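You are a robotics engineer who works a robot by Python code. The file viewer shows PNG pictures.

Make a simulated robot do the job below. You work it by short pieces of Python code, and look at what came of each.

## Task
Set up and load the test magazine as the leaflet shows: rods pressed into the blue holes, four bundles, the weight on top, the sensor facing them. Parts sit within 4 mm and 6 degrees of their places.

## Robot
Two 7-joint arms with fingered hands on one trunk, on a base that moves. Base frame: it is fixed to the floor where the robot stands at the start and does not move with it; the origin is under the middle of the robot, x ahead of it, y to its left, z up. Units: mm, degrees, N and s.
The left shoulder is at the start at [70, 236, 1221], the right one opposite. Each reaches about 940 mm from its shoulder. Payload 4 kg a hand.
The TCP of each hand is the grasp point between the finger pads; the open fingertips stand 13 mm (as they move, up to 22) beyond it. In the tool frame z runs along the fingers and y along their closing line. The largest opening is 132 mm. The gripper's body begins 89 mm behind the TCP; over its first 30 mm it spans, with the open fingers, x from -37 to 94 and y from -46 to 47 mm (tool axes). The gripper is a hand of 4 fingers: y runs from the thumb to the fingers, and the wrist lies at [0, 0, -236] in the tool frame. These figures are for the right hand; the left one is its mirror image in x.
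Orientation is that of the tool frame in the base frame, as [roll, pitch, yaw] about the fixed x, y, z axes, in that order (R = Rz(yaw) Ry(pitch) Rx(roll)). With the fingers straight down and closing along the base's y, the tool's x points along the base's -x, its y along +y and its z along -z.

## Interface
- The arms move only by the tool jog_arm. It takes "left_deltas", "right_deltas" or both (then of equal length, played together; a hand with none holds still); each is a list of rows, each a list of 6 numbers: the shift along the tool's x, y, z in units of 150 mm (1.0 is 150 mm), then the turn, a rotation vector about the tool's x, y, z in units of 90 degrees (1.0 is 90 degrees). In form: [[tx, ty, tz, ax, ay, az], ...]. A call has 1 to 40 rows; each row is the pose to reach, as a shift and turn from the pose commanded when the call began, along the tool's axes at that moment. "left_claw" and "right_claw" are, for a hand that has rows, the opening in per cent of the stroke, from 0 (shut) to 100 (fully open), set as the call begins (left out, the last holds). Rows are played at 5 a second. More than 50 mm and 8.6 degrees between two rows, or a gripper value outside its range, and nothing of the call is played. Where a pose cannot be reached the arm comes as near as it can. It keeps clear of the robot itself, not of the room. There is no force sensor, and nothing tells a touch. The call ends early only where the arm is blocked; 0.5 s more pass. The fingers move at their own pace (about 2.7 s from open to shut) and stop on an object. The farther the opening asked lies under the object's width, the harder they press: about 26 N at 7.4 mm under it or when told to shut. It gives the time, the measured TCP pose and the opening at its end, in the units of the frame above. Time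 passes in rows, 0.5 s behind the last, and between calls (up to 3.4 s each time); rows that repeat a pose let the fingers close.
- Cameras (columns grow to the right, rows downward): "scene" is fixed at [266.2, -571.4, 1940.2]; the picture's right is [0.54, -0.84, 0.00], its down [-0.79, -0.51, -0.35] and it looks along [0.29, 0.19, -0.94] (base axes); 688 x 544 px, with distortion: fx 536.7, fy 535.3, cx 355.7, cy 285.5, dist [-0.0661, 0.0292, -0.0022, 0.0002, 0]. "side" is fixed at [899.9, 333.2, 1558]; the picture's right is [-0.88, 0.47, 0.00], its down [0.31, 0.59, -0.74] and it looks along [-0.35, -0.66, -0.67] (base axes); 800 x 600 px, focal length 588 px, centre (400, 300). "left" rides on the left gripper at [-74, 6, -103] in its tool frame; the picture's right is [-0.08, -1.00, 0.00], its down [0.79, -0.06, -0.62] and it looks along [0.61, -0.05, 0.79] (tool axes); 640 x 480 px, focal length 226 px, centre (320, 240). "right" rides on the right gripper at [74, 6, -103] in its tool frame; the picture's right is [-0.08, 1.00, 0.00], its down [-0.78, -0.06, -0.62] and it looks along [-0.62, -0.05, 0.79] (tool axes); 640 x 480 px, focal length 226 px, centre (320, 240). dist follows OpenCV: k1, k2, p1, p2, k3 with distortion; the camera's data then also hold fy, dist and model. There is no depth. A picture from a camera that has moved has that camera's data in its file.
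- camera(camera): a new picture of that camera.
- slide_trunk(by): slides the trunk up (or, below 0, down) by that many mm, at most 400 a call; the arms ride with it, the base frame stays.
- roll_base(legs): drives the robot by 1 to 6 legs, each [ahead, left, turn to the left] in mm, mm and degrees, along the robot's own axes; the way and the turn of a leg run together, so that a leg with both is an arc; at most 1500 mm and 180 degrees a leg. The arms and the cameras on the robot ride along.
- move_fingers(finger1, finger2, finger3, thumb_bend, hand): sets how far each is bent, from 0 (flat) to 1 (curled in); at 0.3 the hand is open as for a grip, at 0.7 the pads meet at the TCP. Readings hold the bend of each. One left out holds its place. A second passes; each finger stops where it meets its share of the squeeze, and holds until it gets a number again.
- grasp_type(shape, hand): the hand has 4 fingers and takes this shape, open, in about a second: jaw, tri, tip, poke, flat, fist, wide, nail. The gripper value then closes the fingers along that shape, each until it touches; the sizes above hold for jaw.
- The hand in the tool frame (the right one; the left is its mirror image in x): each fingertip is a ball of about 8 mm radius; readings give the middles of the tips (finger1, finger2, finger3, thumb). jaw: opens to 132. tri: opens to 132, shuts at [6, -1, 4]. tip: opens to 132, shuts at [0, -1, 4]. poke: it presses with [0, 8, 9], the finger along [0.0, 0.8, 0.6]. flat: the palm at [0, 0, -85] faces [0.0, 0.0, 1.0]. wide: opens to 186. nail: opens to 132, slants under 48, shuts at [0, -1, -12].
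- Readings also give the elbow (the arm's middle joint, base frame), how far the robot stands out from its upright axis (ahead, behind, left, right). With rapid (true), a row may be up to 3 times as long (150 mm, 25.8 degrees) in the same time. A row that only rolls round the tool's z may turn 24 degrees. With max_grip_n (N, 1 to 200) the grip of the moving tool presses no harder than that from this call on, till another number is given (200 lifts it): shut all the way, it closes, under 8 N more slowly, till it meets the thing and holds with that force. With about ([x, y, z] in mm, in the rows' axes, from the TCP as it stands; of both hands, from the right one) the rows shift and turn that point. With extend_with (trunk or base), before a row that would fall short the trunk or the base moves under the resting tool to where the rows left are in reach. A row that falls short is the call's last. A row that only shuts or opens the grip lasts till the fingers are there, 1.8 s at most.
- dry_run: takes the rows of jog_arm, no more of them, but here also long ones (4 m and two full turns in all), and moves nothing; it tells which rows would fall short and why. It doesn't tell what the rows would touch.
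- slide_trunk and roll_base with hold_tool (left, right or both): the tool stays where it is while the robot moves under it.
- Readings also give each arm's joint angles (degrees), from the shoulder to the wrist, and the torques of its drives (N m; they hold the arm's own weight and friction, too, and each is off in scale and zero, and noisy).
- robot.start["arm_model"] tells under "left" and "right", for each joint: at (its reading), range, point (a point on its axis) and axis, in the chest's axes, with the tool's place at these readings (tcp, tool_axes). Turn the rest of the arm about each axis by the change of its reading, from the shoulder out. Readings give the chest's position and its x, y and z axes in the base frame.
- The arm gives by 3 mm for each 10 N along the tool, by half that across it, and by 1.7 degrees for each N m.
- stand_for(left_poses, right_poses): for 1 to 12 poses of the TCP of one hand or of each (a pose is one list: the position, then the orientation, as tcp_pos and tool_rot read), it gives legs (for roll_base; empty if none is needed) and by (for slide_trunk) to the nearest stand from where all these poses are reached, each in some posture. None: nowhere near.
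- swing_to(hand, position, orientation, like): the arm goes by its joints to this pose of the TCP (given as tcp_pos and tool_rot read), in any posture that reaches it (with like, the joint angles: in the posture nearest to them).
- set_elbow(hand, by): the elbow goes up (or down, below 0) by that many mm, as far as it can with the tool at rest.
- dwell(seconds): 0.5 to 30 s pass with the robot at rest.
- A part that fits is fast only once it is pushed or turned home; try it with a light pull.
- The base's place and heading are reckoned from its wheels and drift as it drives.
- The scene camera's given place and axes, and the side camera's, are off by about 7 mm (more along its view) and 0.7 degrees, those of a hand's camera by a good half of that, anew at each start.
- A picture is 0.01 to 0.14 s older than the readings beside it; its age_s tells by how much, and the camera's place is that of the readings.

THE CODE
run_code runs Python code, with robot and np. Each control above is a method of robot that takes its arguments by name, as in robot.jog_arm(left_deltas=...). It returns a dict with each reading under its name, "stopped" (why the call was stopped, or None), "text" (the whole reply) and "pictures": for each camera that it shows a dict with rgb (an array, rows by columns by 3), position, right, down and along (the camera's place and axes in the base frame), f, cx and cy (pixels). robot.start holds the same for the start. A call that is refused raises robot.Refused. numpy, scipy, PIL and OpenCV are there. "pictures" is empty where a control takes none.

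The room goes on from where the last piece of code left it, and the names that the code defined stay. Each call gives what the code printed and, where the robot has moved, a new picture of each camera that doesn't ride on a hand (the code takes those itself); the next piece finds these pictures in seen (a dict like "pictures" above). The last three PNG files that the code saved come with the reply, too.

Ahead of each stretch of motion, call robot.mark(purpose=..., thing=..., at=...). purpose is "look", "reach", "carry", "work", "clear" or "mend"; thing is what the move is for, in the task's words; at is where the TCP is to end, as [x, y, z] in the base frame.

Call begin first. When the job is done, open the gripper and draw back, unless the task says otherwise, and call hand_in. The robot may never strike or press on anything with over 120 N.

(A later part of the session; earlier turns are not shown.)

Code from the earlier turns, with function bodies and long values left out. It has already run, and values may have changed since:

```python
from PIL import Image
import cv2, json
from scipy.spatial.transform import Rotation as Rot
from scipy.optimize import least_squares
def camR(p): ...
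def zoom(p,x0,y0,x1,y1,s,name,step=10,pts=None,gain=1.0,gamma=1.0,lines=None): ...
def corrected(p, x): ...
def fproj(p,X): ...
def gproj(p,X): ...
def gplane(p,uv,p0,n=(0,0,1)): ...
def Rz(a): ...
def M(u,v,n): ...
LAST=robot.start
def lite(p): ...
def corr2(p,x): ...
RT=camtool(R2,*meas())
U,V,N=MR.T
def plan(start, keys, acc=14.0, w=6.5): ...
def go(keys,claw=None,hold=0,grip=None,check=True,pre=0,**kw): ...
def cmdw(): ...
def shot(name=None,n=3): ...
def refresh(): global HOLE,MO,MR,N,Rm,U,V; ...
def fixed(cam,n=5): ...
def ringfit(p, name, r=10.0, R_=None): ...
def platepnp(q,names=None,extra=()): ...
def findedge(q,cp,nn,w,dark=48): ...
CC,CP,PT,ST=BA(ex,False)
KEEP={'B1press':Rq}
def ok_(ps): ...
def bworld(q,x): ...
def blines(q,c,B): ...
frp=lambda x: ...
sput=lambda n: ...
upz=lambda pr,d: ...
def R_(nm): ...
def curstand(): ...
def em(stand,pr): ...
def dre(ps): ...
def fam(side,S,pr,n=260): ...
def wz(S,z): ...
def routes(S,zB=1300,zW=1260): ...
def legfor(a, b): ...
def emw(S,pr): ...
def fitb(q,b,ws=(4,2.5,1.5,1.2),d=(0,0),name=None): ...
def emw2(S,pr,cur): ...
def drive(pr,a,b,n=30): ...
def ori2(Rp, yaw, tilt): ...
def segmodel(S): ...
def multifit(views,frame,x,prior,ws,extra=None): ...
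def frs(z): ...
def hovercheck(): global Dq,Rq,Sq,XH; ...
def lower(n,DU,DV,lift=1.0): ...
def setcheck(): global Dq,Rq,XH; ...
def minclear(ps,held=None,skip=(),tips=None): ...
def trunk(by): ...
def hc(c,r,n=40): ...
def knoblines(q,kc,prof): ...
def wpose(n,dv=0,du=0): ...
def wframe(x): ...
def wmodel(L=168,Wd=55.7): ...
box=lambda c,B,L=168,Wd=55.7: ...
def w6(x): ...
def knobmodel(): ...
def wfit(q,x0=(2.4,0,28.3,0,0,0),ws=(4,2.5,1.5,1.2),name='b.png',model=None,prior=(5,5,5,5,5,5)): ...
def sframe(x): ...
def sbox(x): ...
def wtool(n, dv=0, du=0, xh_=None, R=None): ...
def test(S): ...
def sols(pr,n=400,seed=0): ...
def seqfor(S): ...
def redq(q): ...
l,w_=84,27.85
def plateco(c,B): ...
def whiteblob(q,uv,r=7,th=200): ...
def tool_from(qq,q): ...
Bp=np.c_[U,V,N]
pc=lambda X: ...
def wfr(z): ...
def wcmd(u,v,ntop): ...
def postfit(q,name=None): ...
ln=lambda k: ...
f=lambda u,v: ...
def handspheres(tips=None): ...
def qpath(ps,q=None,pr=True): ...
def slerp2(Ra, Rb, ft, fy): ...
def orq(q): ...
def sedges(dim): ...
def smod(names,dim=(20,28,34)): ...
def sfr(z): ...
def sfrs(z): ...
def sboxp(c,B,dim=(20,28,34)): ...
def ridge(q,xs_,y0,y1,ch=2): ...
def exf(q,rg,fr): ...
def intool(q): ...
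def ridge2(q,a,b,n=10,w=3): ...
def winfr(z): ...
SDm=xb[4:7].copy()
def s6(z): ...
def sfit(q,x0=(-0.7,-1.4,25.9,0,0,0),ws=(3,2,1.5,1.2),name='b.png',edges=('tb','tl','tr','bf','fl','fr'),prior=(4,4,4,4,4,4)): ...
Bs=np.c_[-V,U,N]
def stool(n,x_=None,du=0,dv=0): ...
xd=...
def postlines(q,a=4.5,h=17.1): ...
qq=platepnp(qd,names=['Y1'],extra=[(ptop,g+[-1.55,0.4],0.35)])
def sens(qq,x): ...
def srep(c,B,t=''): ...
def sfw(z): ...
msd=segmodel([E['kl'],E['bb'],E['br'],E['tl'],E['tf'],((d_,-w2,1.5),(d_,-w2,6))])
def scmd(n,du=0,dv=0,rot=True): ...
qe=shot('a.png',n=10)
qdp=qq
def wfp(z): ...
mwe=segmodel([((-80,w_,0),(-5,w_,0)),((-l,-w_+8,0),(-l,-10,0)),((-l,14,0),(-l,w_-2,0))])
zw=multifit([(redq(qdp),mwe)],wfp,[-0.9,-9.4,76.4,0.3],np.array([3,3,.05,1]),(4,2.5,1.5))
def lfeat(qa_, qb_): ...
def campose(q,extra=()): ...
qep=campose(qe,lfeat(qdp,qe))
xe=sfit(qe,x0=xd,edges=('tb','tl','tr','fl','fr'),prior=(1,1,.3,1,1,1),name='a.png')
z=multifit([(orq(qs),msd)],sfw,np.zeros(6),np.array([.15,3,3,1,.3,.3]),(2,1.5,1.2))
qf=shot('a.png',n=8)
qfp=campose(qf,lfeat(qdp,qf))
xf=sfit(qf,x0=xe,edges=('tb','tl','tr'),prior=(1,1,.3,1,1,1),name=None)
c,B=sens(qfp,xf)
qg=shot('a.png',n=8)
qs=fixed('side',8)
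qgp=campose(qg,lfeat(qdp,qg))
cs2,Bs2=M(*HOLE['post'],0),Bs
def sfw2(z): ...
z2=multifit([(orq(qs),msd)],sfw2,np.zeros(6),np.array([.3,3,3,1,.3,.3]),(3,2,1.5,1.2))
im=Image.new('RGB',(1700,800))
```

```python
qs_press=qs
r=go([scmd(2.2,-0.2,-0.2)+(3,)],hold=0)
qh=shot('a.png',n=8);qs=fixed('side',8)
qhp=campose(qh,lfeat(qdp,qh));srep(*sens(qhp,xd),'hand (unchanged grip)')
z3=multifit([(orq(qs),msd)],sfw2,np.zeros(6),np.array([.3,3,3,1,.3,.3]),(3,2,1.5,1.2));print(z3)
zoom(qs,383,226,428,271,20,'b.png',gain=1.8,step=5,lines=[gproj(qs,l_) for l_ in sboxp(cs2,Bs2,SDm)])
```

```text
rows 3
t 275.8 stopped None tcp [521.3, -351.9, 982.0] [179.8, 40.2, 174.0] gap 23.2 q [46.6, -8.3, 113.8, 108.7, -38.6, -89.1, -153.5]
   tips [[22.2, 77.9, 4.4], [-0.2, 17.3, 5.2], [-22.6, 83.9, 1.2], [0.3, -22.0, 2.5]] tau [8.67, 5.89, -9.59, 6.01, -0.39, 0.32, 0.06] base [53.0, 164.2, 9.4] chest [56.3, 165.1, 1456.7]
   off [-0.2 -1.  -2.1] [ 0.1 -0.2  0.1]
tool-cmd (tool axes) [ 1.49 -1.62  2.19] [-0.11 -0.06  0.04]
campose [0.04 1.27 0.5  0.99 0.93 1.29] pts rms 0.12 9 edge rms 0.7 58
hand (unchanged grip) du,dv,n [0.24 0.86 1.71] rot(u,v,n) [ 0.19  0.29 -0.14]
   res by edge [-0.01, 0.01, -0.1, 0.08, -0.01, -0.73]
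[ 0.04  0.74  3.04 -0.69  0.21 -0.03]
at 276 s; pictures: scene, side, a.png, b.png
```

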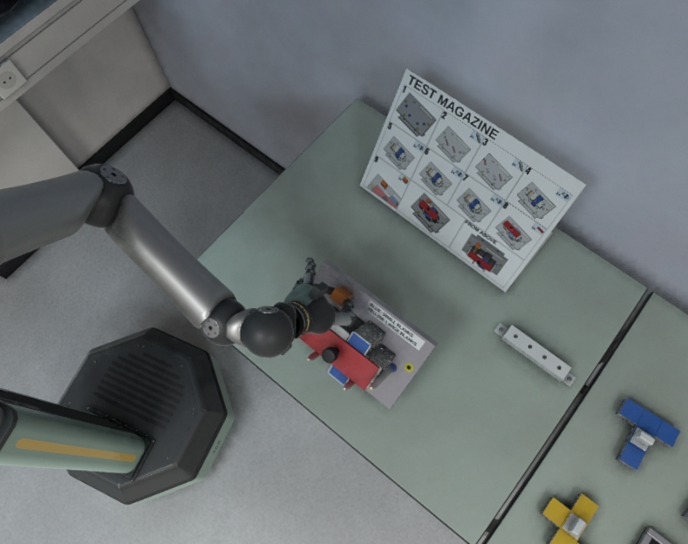

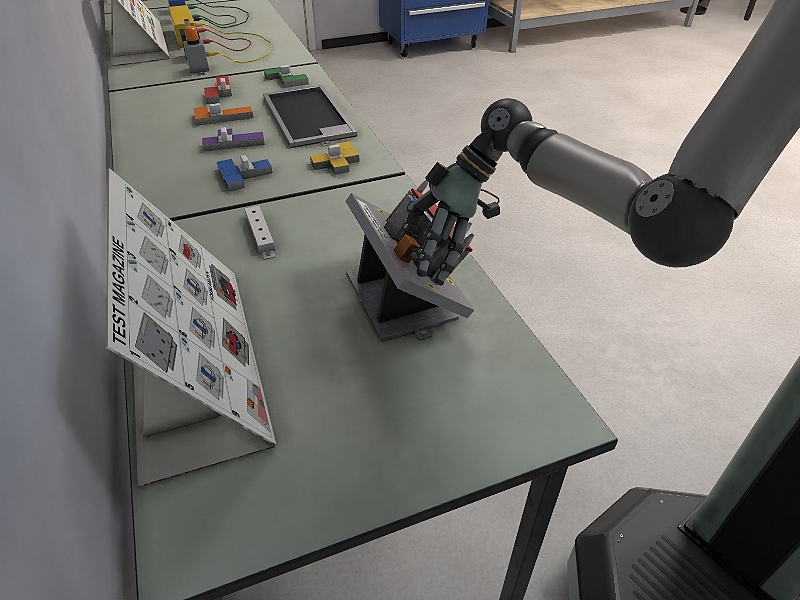

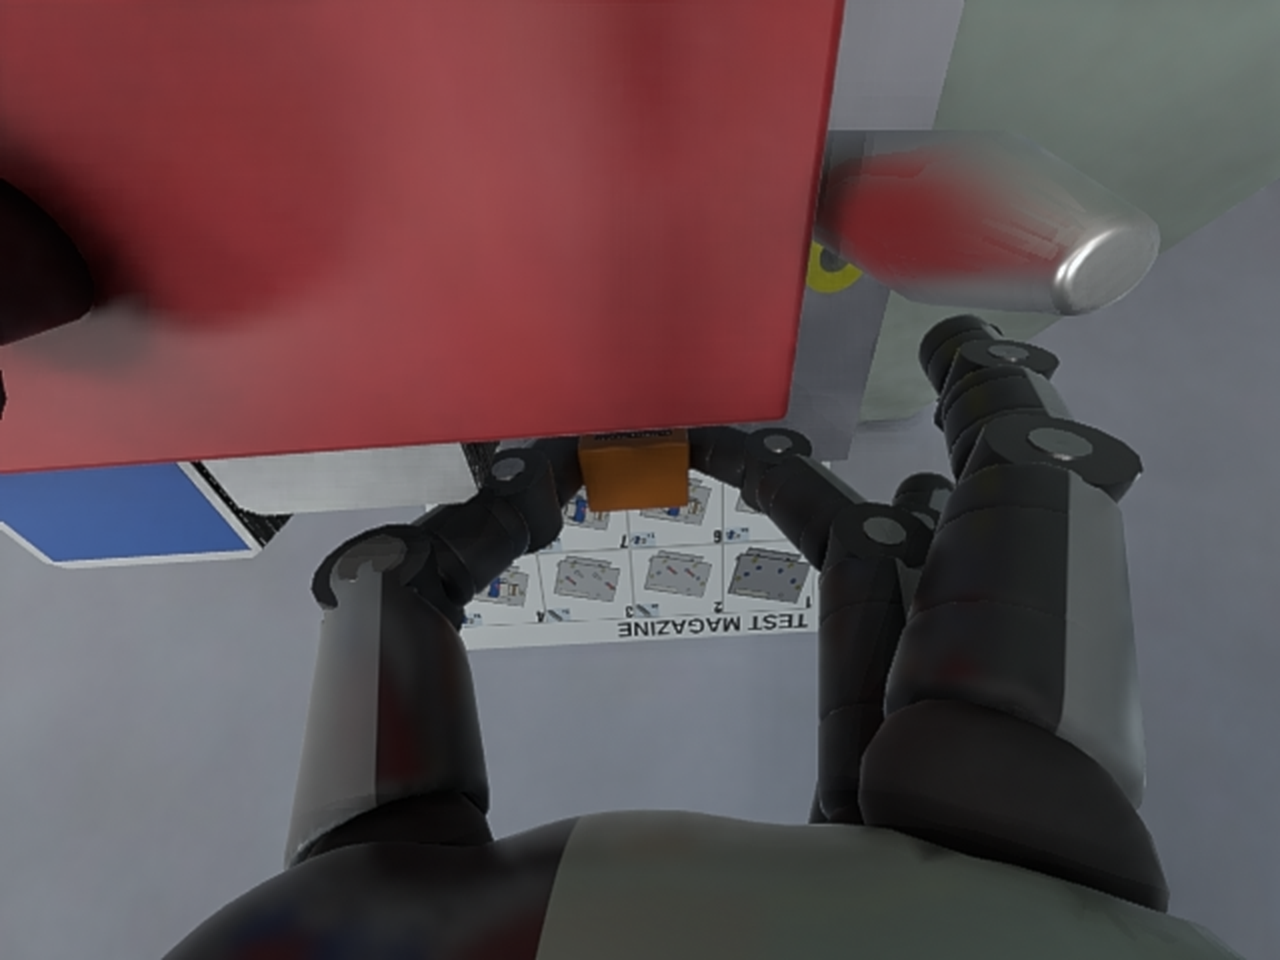

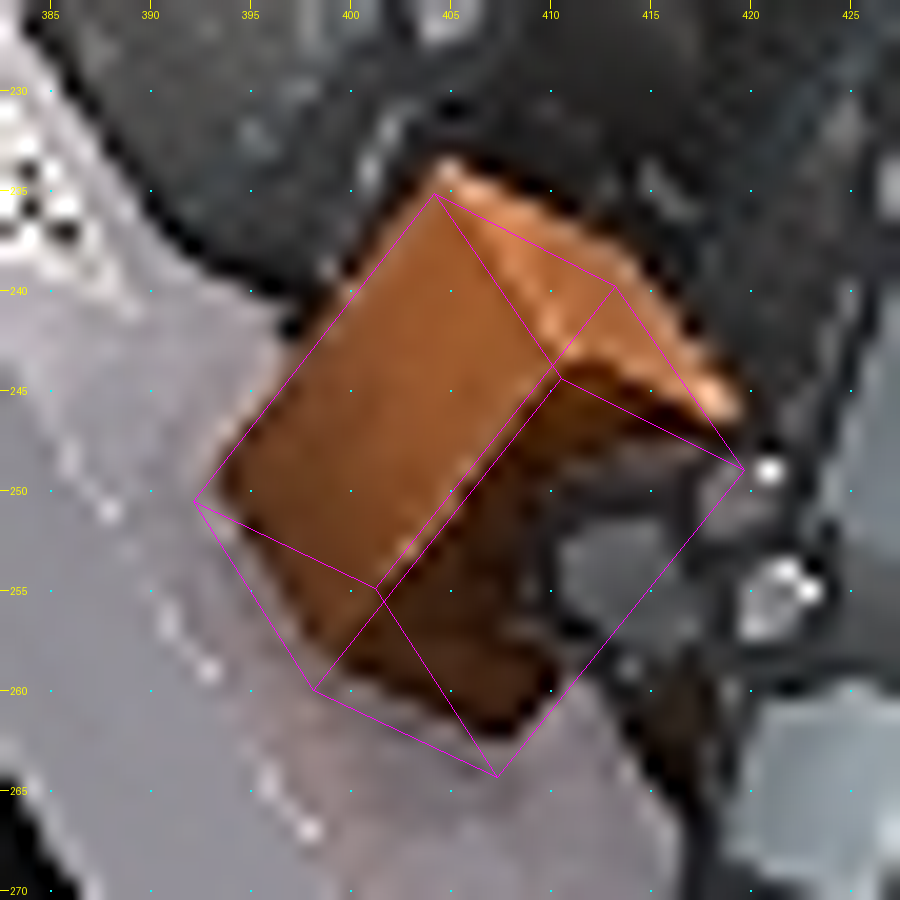

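```python
r=go([scmd(-7.5,-0.2,-0.4)+(3,)],hold=1)
qs=fixed('side',8);z4=multifit([(orq(qs),msd)],sfw2,np.zeros(6),np.array([.3,3,3,1,.3,.3]),(3,2,1.5,1.2));print('pressed',z4, 'first press',z2)
qi=shot()
print(minclear([stool(n) for n in (0,10,30,50)],tips=[[22,100,-10],[0,25,5],[-22,100,-10],[0,-28,3]],skip=('post',)))
robot.mark(purpose='clear',thing='sensor',at=[float(x) for x in stool(120,dv=25)[0].round(1)])
r=go([scmd(-0.8,-0.2,-0.4)+(4,)],claw=37,hold=2)
qj=shot('a.png');qs=fixed('side',8);z5=multifit([(orq(qs),msd)],sfw2,np.zeros(6),np.array([.3,3,3,1,.3,.3]),(3,2,1.5,1.2));print('free',z5)
zoom(qs,383,226,428,271,20,'b.png',gain=1.8,step=5,lines=[gproj(qs,l_) for l_ in sboxp(cs2,Bs2,SDm)])
```

```text
rows 5
t 276.8 stopped None tcp [523.1, -353.0, 979.6] [-179.9, 40.2, 174.0] gap 23.9 q [45.3, -8.5, 112.6, 107.5, -38.3, -87.7, -152.4]
   tips [[22.2, 77.9, 4.4], [-0.2, 17.3, 5.2], [-22.6, 83.9, 1.2], [0.3, -22.0, 2.5]] tau [8.48, 3.34, -8.43, 1.7, -0.18, 0.4, 0.06] base [52.8, 164.2, 9.4] chest [54.4, 167.7, 1457.0]
   off [-4.5 -1.5  3. ] [-0.1 -0.2 -0.1]
   res by edge [-0.01, 0.1, -0.0, 0.1, -0.0, -0.31]
pressed [ 0.02  0.2   0.71  0.02  0.22 -0.  ] first press [ 0.01  0.12  0.64  0.2  -0.03 -0.07]
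tool-cmd (tool axes) [ 2.76 -1.86 -4.02] [ 0.14 -0.13  0.08]
[('hand:stack', 6.3), ('hand:plate', 9.7), ('hand:rB1', 14.5)]
rows 4
t 278.1 stopped None tcp [522.7, -352.9, 980.4] [179.8, 40.2, 173.9] gap 38.7 q [46.1, -8.4, 113.5, 108.2, -38.7, -88.6, -153.1]
   tips [[23.8, 95.5, -6.3], [-0.2, 26.7, 5.1], [-22.2, 95.5, -6.3], [-0.3, -30.4, 3.9]] tau [8.2, 5.65, -8.16, 5.99, -0.29, 0.3, 0.05] base [53.0, 164.2, 9.4] chest [56.1, 164.2, 1454.7]
   off [-0.6 -1.8 -1.3] [ 0.1 -0.2 -0. ]
tool-cmd (tool axes) [ 1.34 -2.28  0.93] [-0.14 -0.03 -0.01]
   res by edge [0.07, -0.09, -0.83, -0.01, -0.01, -0.53]
free [ 0.02 -1.03  0.61 -0.93  0.07 -0.04]
at 278 s; pictures: scene, side, a.png, b.png
```

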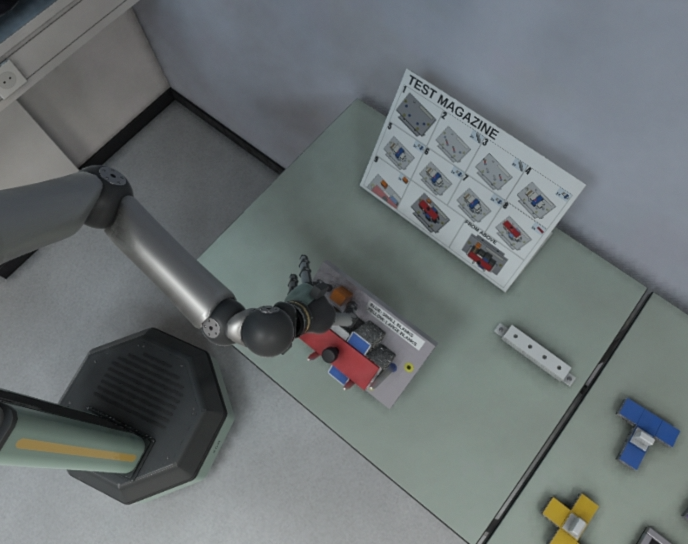

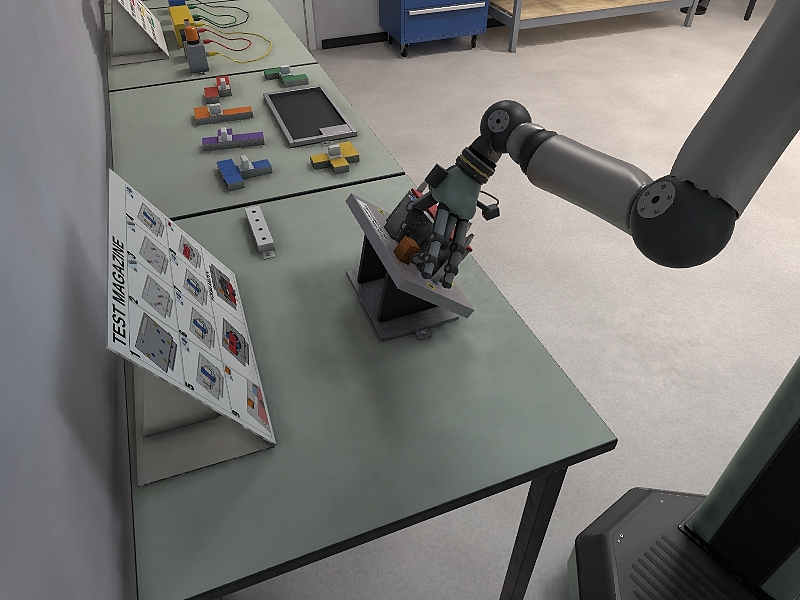

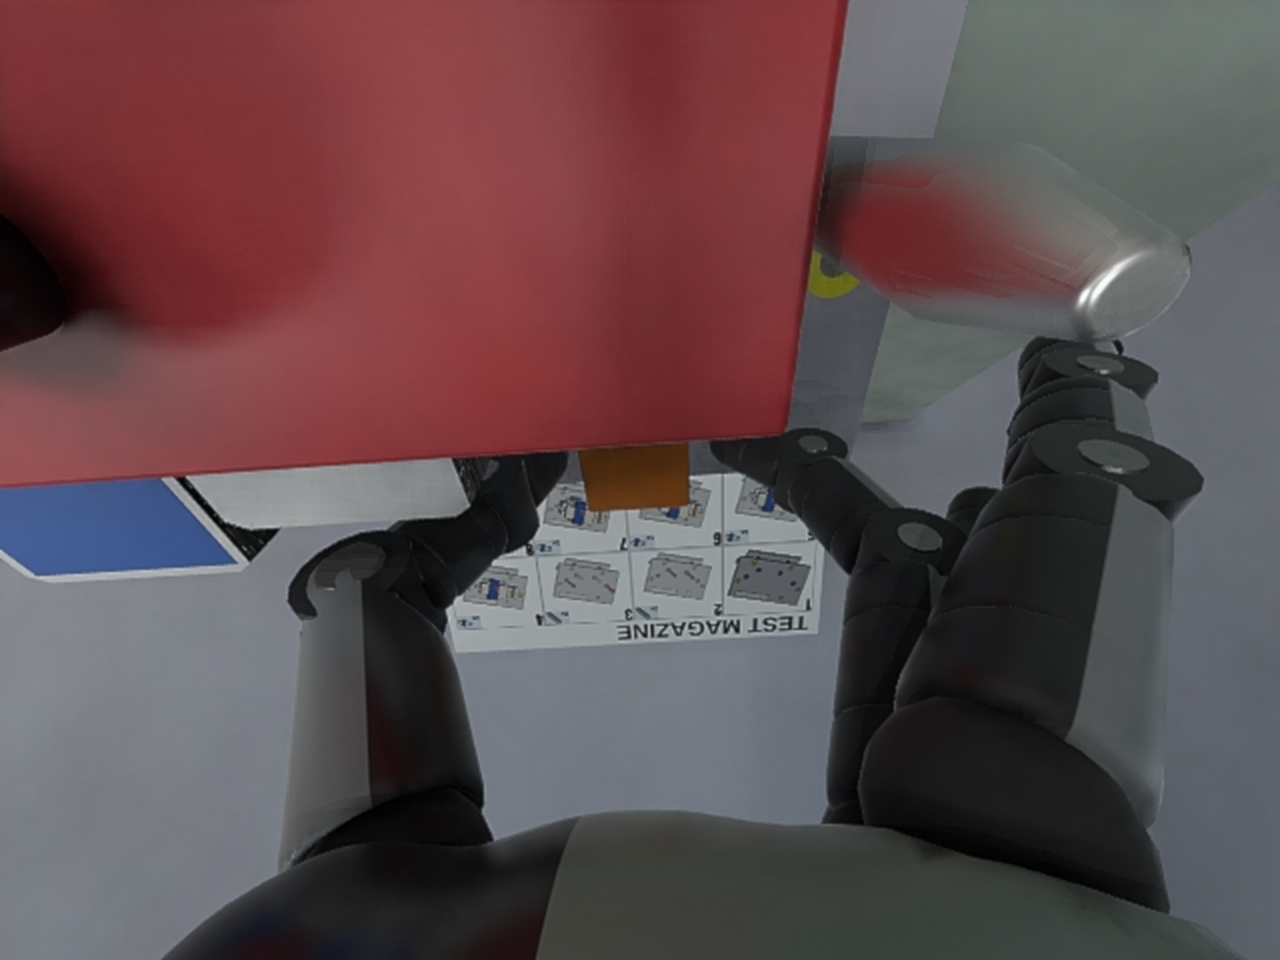

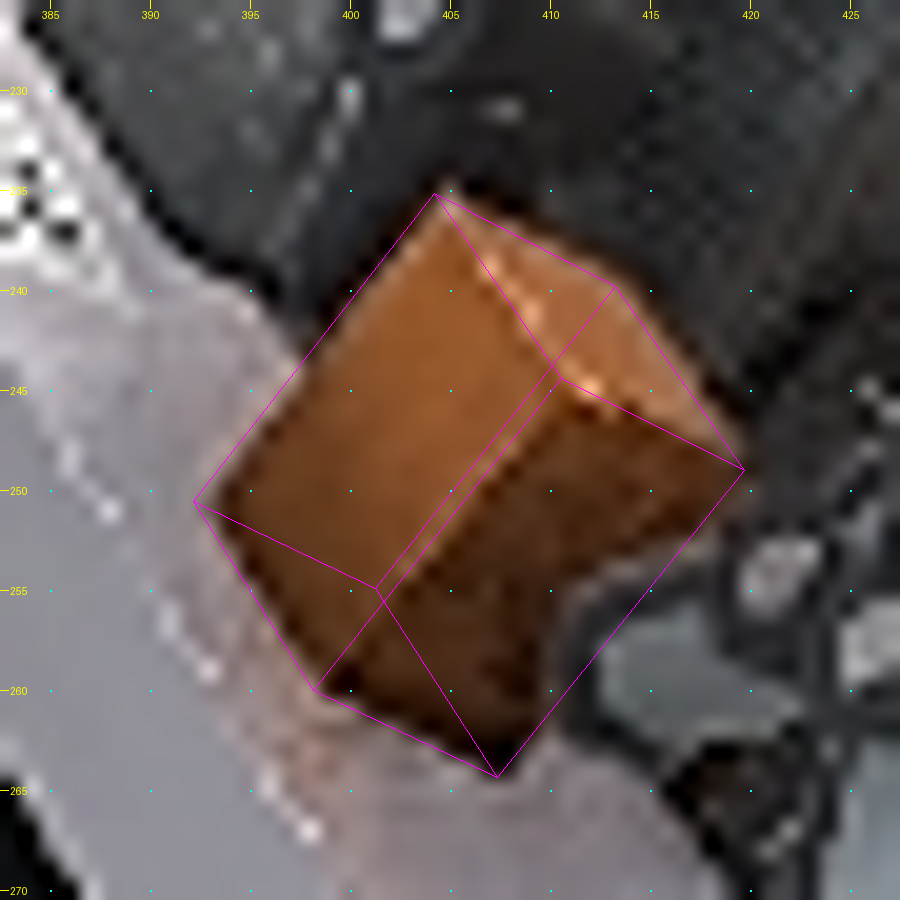

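```python
k1=[scmd(25,-0.8,0.8)+(10,8),scmd(78,-3,4)+(20,)]
p1,R1=k1[-1][:2]
best=None
for dv,dn,du in ((22,62,0),(35,55,0),(45,55,5)):
    k2=[(p1+V*dv+N*dn+U*du,R1,20)]
    ps=plan(cmdw(),k1);ps2=plan((p1,R1),k2);o=ok_(ps+ps2)
    print(dv,dn,o,minclear(ps,tips=LAST['right_fingertips'],skip=('post',)),minclear(ps2,tips=[[23,100,-8],[0,74,5],[-23,100,-8],[0,-76,4]]),minclear(ps2[-1:],tips=[[23,100,-8],[0,74,5],[-23,100,-8],[0,-76,4]]))
    if o=='OK' and best is None: best=k2
if best:
    r=go(k1)
    if r is not None and not r['stopped']:
        qk=shot('b.png',n=8)
        r=go(best,claw=132,hold=3)
        ql=shot('a.png',n=10)
```

```text
22 62 OK [('hand:stack', 7.0), ('hand:plate', 19.5), ('hand:rB1', 22.0)] [('hand:stack', 30.9), ('hand:weight', 46.0), ('hand:rB1', 70.2)] [('hand:weight', 86.8), ('hand:stack', 88.1), ('hand:rB1', 103.6)]
35 55 OK [('hand:stack', 7.0), ('hand:plate', 19.5), ('hand:rB1', 22.0)] [('hand:stack', 30.9), ('hand:weight', 46.9), ('hand:rB1', 71.4)] [('hand:stack', 87.8), ('hand:weight', 94.2), ('hand:rB1', 110.4)]
45 55 OK [('hand:stack', 7.0), ('hand:plate', 19.5), ('hand:rB1', 22.0)] [('hand:stack', 31.8), ('hand:weight', 48.1), ('hand:rB1', 72.2)] [('hand:stack', 93.4), ('hand:weight', 103.2), ('hand:rB1', 116.6)]
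rows 6
t 279.8 stopped None tcp [476.5, -343.6, 1042.4] [179.9, 40.2, 173.9] gap 37.5 q [58.2, -4.5, 122.3, 121.5, -41.3, -102.3, -162.4]
   tips [[22.6, 99.2, -9.2], [-0.2, 26.7, 5.1], [-22.8, 102.7, -11.4], [0.2, -29.2, 3.6]] tau [8.48, 3.55, -9.37, 5.81, -0.3, 0.04, 0.04] base [52.9, 164.2, 9.4] chest [57.4, 166.4, 1457.2]
   off [-0.1 -0.5 -2.5] [ 0.1 -0.2 -0.1]
tool-cmd (tool axes) [ 0.97 -0.63  2.14] [-0.16 -0.    0.01]
rows 8
t 281.7 stopped None tcp [453.5, -342.9, 1103.1] [179.8, 40.2, 173.9] gap 130.7 q [62.8, -2.0, 119.2, 130.3, -39.3, -112.8, -164.8]
   tips [[22.6, 98.2, -7.8], [0.4, 73.9, 5.2], [-22.8, 102.7, -11.4], [0.3, -75.6, 3.0]] tau [8.92, 4.47, -9.26, 4.57, -0.18, 0.16, 0.06] base [52.9, 164.2, 9.4] chest [57.4, 166.5, 1457.2]
   off [-0.3 -2.4 -3.5] [ 0.1 -0.2 -0. ]
tool-cmd (tool axes) [-0.17 -2.19  2.  ] [-0.1   0.01 -0.08]
at 282 s; pictures: scene, side, b.png, a.png
```

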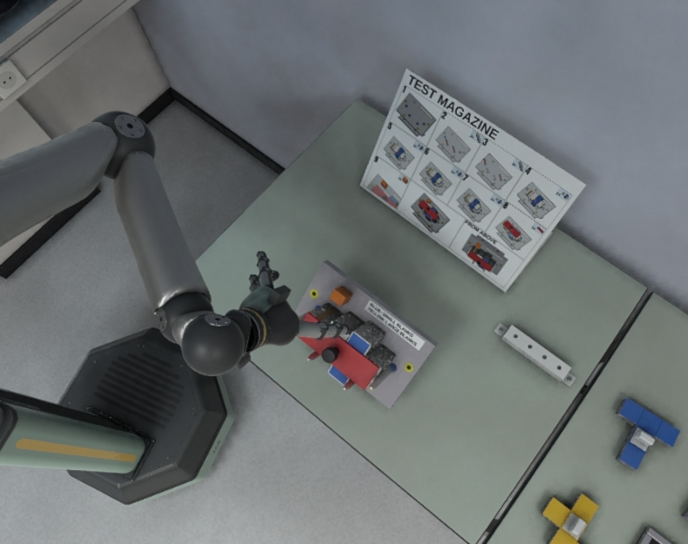

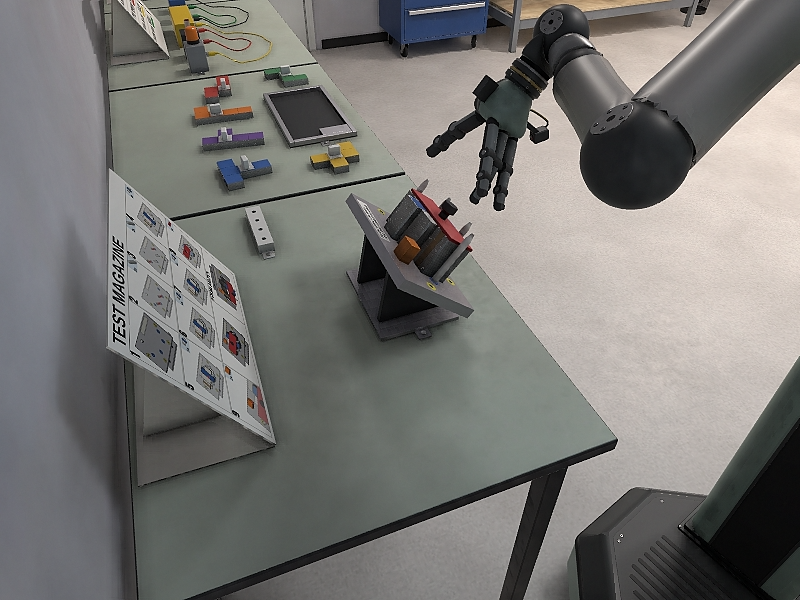

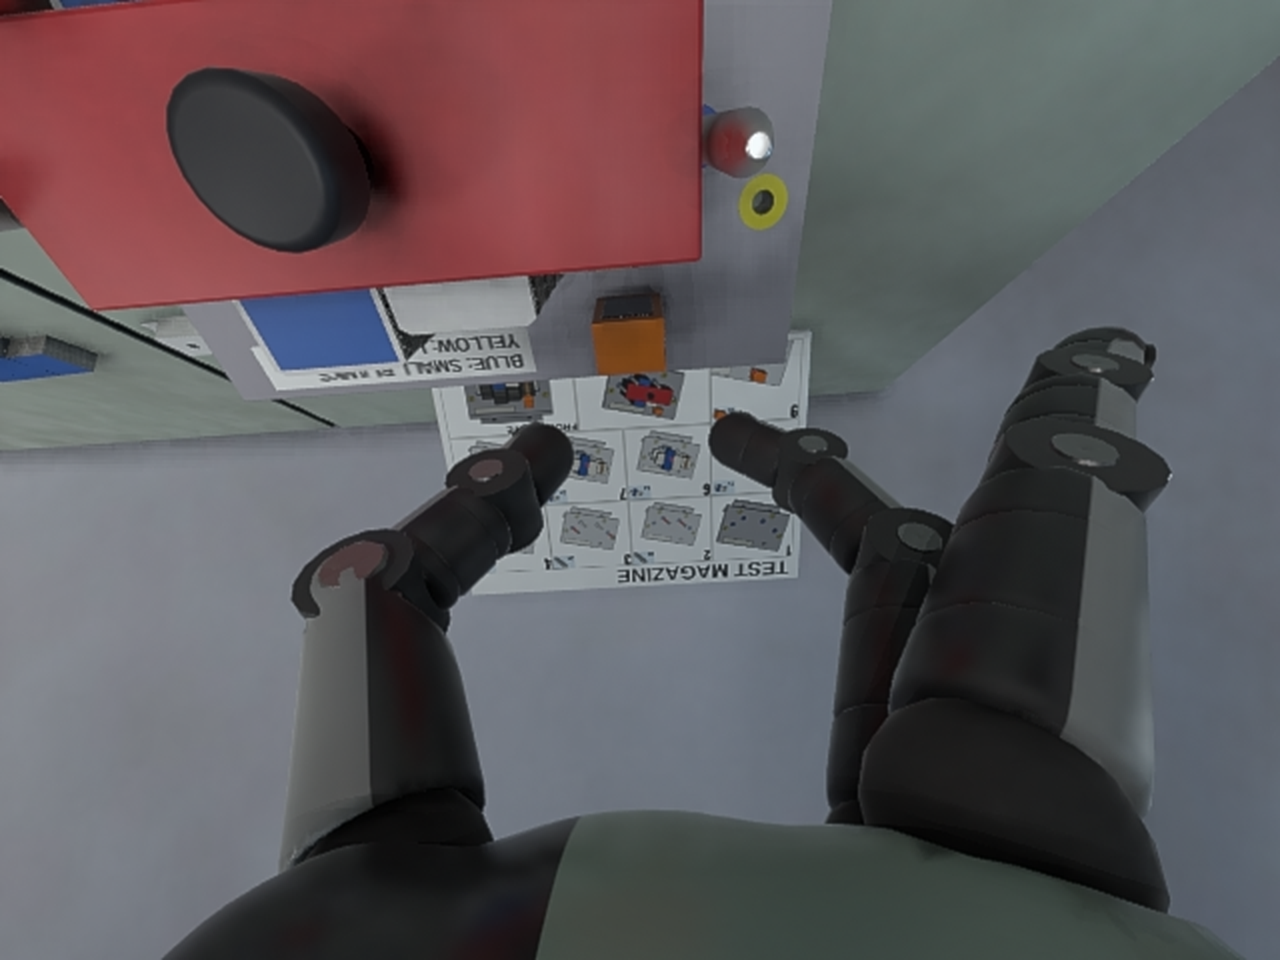

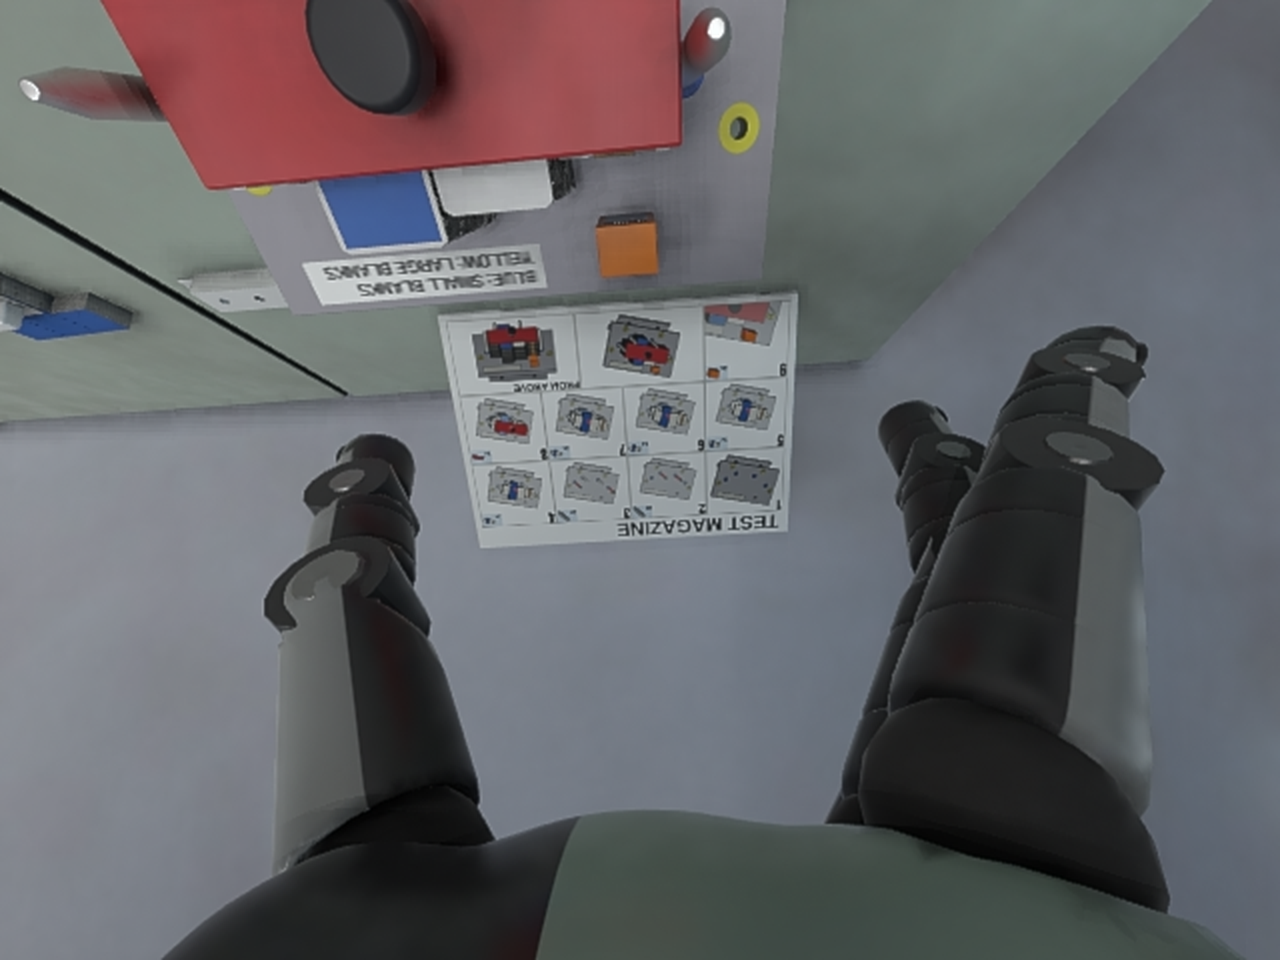

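```python
KEEP['fin1']=qk;KEEP['fin2']=ql;qs=fixed('side',12);qc=fixed('scene',12)
mw4=segmodel([((-80,w_,0),(80,w_,0)),((-l,-w_+8,0),(-l,-10,0)),((-l,14,0),(-l,w_-2,0)),((l,14,0),(l,w_-2,0))])
def wf6(z): return M(z[0],z[1],z[2]),Bp@Rot.from_rotvec(np.radians(z[3:6])).as_matrix()
for nm,q in (('qk',qk),('ql',ql)):
    qq=platepnp(q,names=['Y1'],extra=lfeat(qdp,q))
    zz=multifit([(redq(qq),mw4)],wf6,[-0.6,-9.5,76.4,0,0,0.1],np.array([3,3,.1,.05,.05,1]),(4,2.5,1.5));print(nm,'weight',zz)
    mb=segmodel([((-19,51.8,0),(19,51.8,0)),((21.3,36,0),(21.3,50,0)),((-21.3,44,0),(-21.3,50,0)),((-60,41.8,0),(-27,41.8,0))])
    zb=multifit([(qq,mb)],wf6,[25.5,-9,72.3,0,0,0],np.array([3,3,.1,.05,.05,.5]),(2.5,1.5));print(nm,'top bundle',zb)
    zs=multifit([(orq(qq),smod(['tb','tl','tr'],SDm))],sfw2,np.array([0,-.8,.4,0,0,0]),np.array([3,3,.1,.1,.1,2]),(2.5,1.5));print(nm,'sensor',zs)
    if nm=='qk': zoom(qq,20,60,420,210,3.6,'c.png',gain=1.3,step=0,lines=[gproj(qq,box(*wf6(zz)))]+blines(qq,*wf6(zb))[:1]+[gproj(qq,l_) for l_ in sboxp(*sfw2(zs),SDm)])
ms=segmodel([((-82,-w_,0),(-45,-w_,0)),((30,-w_,0),(82,-w_,0)),((-82,w_,-4),(82,w_,-4)),((-l,-w_+2,-4),(-l,-10,-4)),((-l,10,-4),(-l,w_-2,-4)),((l,-w_+2,0),(l,w_-2,0))])
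mc=segmodel([((-70,-w_,0),(-40,-w_,0)),((-18,-w_,0),(45,-w_,0)),((62,-w_,0),(82,-w_,0)),((-15,w_,-4),(82,w_,-4)),((l,-w_+2,0),(l,w_-2,0))])
zf=multifit([(redq(qs),ms),(redq(qc),mc)],wf6,[-0.6,-9.5,76.4,0,0,0.1],np.array([5,5,5,1,1,1]),(3,2,1.5));print('fixed cams weight',zf)
for k in('B2','B3','B4'):
    g=gproj(qc,M(HOLE[k][0],HOLE[k][1]-(3.5 if k!='B4' else 1),103.3)[None])[0];b=whiteblob(qc,g.round(),3);print(k,pc(gplane(qc,[b],M(0,0,103.3),N)[0])[:2]-HOLE[k])
zoom(qs,375,170,485,300,9,'a.png',gain=1.6,step=0)
zoom(qc,285,255,440,415,7,'b.png',gain=1.5,step=0)
```

```text
pnp [-0.79  0.11 -0.31 -0.09 -0.11 -0.  ] rms 0.11
pnp [-0.78  0.11 -0.31 -0.09 -0.11 -0.  ] rms 0.11
rings used 9
   res by edge [0.03, 0.22, -0.08, -0.07]
qk weight [-0.75 -9.66 76.23 -0.    0.03  0.15]
   res by edge [-0.06, -0.07, 0.45, 0.07]
qk top bundle [23.61 -9.08 72.28 -0.    0.01  0.2 ]
   res by edge [0.02, -0.08, 0.13]
qk sensor [-0.57 -0.75  0.41 -0.    0.   -0.23]
pnp [ 0.27  0.07 -0.65 -0.04 -0.09  0.05] rms 0.26
pnp [ 0.27  0.07 -0.64 -0.04 -0.09  0.05] rms 0.26
rings used 2
   res by edge [-0.0, -0.03, 0.02, 0.05]
ql weight [-0.7  -9.41 76.92  0.   -0.01  0.23]
   res by edge [0.2, -0.04, -0.44]
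ql top bundle [ 22.92 -10.26  72.29  -0.     0.    -1.86]
   res by edge [0.02, -0.2, 0.21]
ql sensor [-0.52 -0.2   0.43 -0.   -0.   -0.1 ]
   res by edge [0.12, -0.06, 0.0, -0.24, -0.01, 0.04]
   res by edge [-0.19, 0.26, -0.18, 0.0, 0.01]
fixed cams weight [-1.12 -9.64 76.87 -0.59 -0.2   0.15]
B2 [-0.11 -4.22]
B3 [ 1.06 -3.6 ]
B4 [ 1.68 -1.72]
at 282 s; pictures: c.png, a.png, b.png
```

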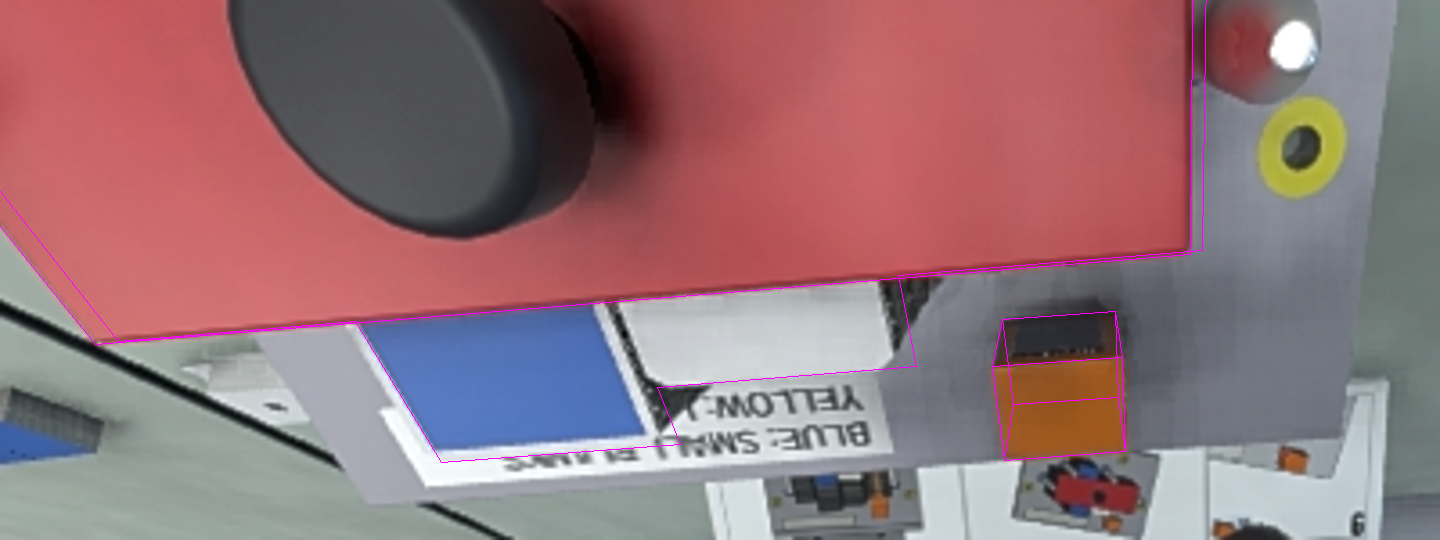

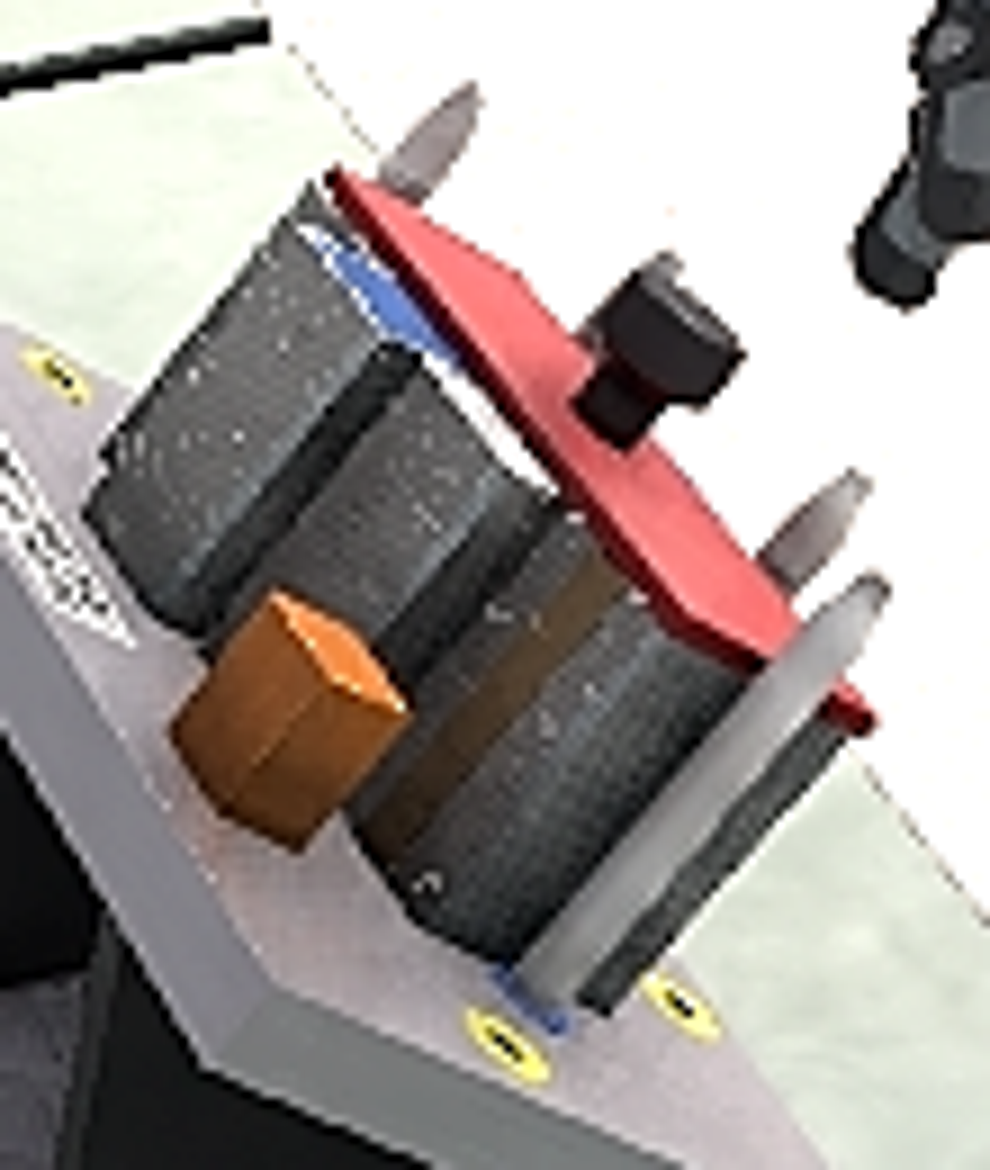

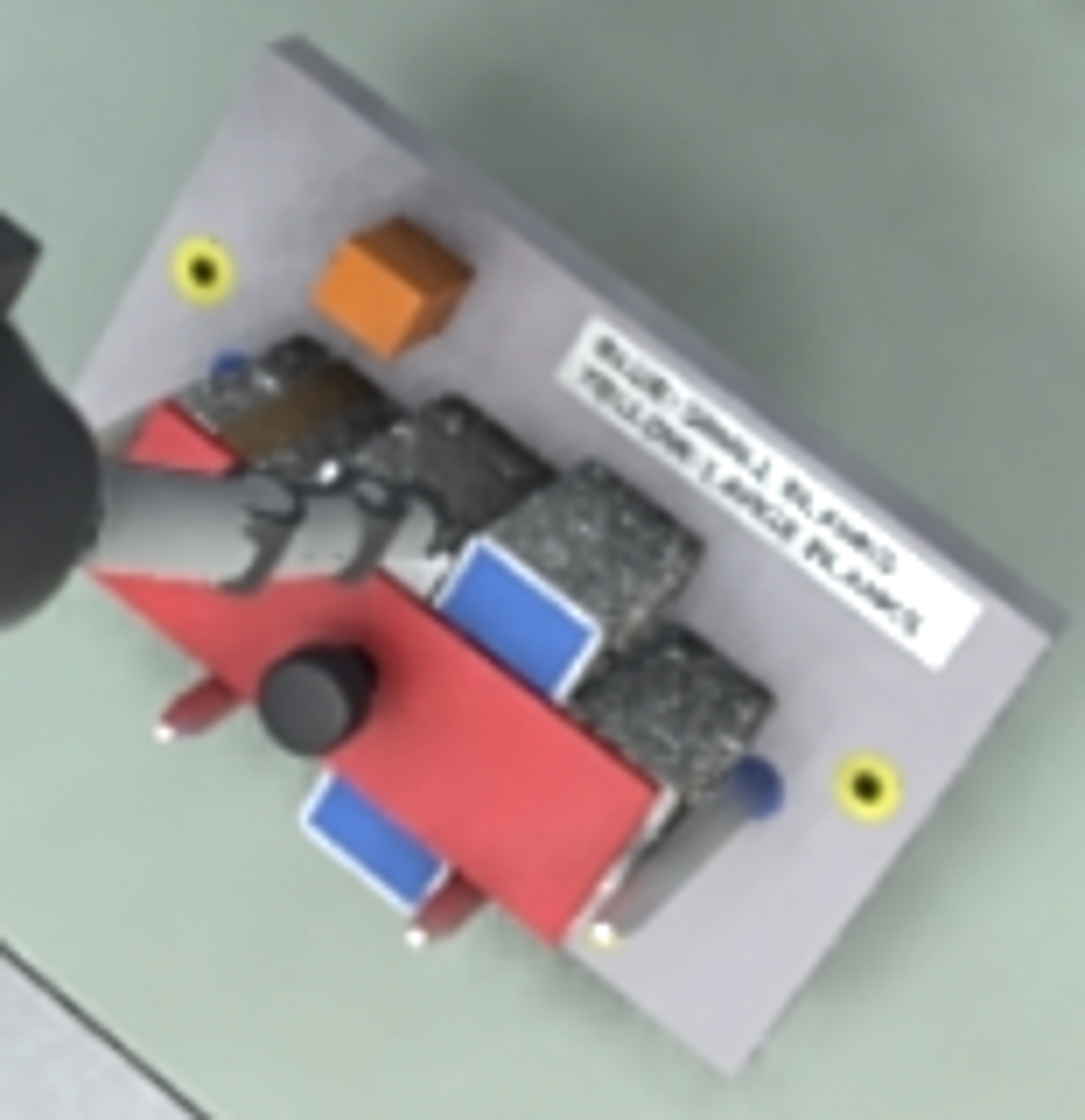

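```python
im=Image.new('RGB',(1488,1200))
for j,(cam,q) in enumerate((('side',qs),('scene',qc))):
    a=robot.start['pictures'][cam]['rgb'].astype(float);b=q['rgb'].astype(float);b2=b*np.median(a.reshape(-1,3),0)/np.median(b.reshape(-1,3),0)
    im.paste(Image.fromarray(a.astype(np.uint8)),(j*800,0));im.paste(Image.fromarray(np.clip(np.abs(a-b2)*3,0,255).astype(np.uint8)),(j*800,600))
im.save('a.png')
qq=platepnp(qk,names=['Y1'],extra=lfeat(qdp,qk))
mb=segmodel([((-15,51.8,0),(15,51.8,0)),((19.4,36,0),(19.4,50,0)),((-19.4,44,0),(-19.4,50,0))])
zb=multifit([(qq,mb)],wf6,[25.5,-9,72.3,0,0,0.1],np.array([3,3,.1,.05,.05,.1]),(2,1.5));print('top bundle by its blue panel',zb)
```

```text
pnp [-0.79  0.11 -0.31 -0.09 -0.11 -0.  ] rms 0.11
pnp [-0.78  0.11 -0.31 -0.09 -0.11 -0.  ] rms 0.11
rings used 9
   res by edge [0.02, 0.07, -1.29]
top bundle by its blue panel [25.33 -9.   72.31  0.   -0.    0.1 ]
at 282 s; pictures: a.png
```

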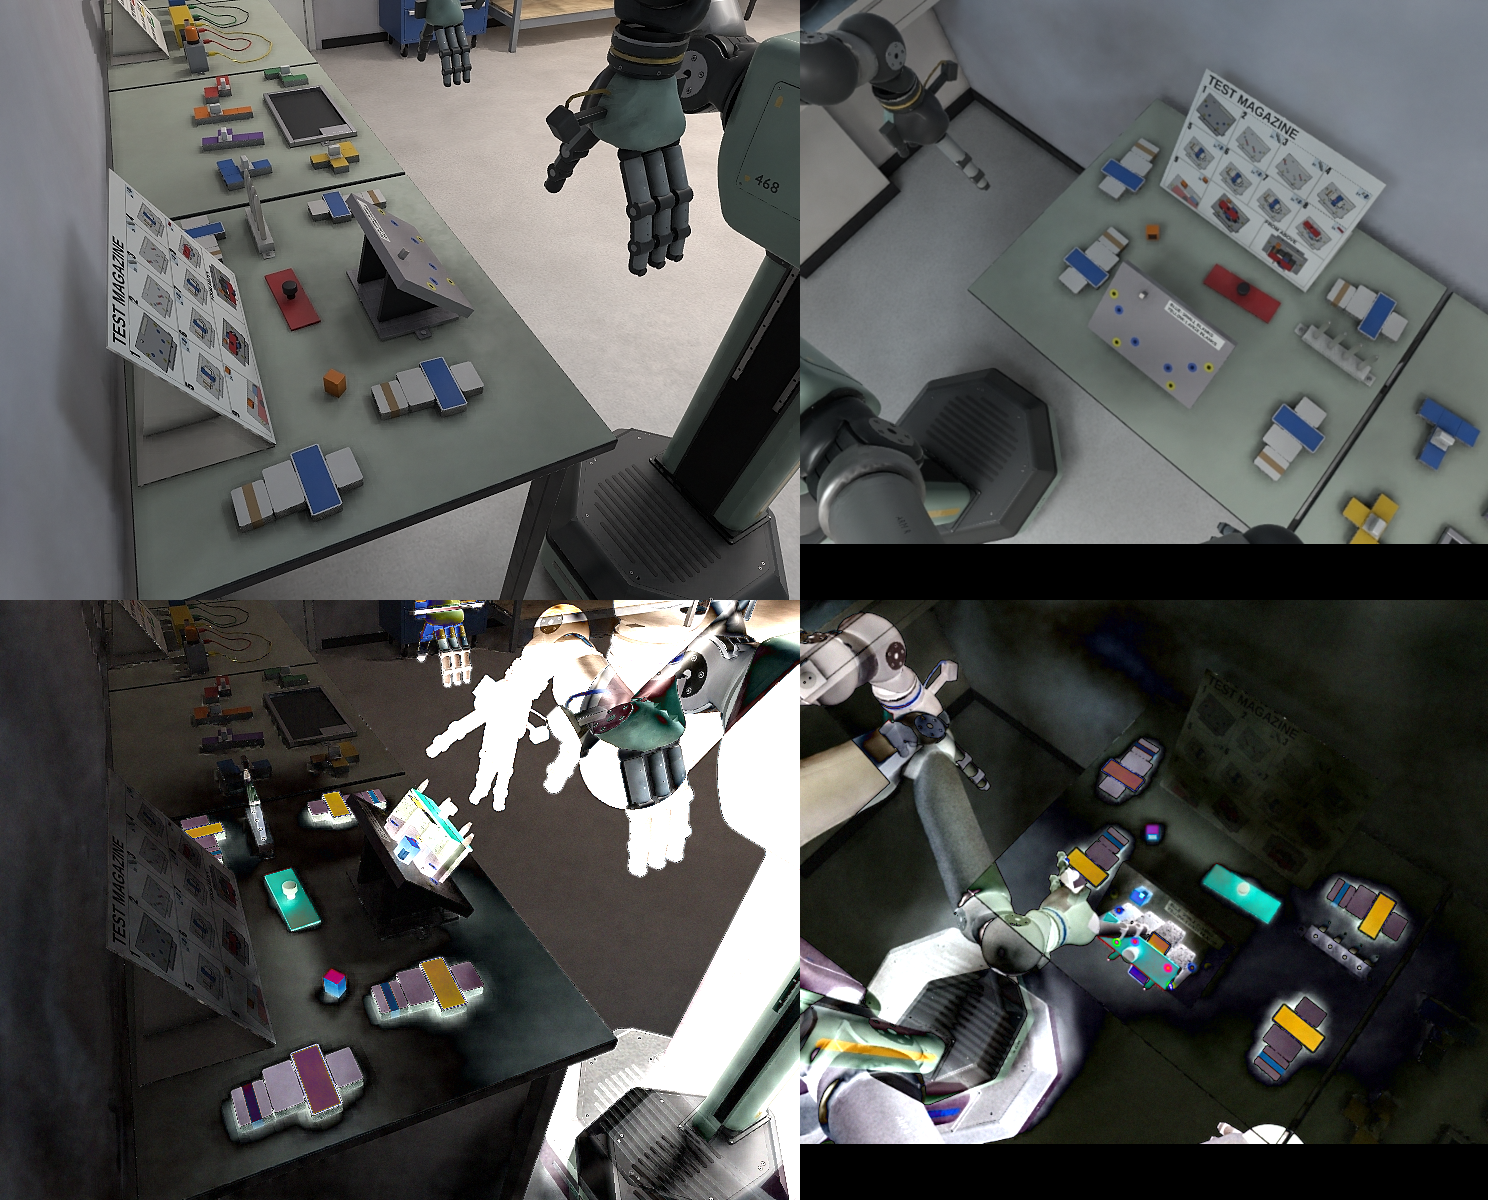

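Request:
hand_in()

```text
Handed in.
```

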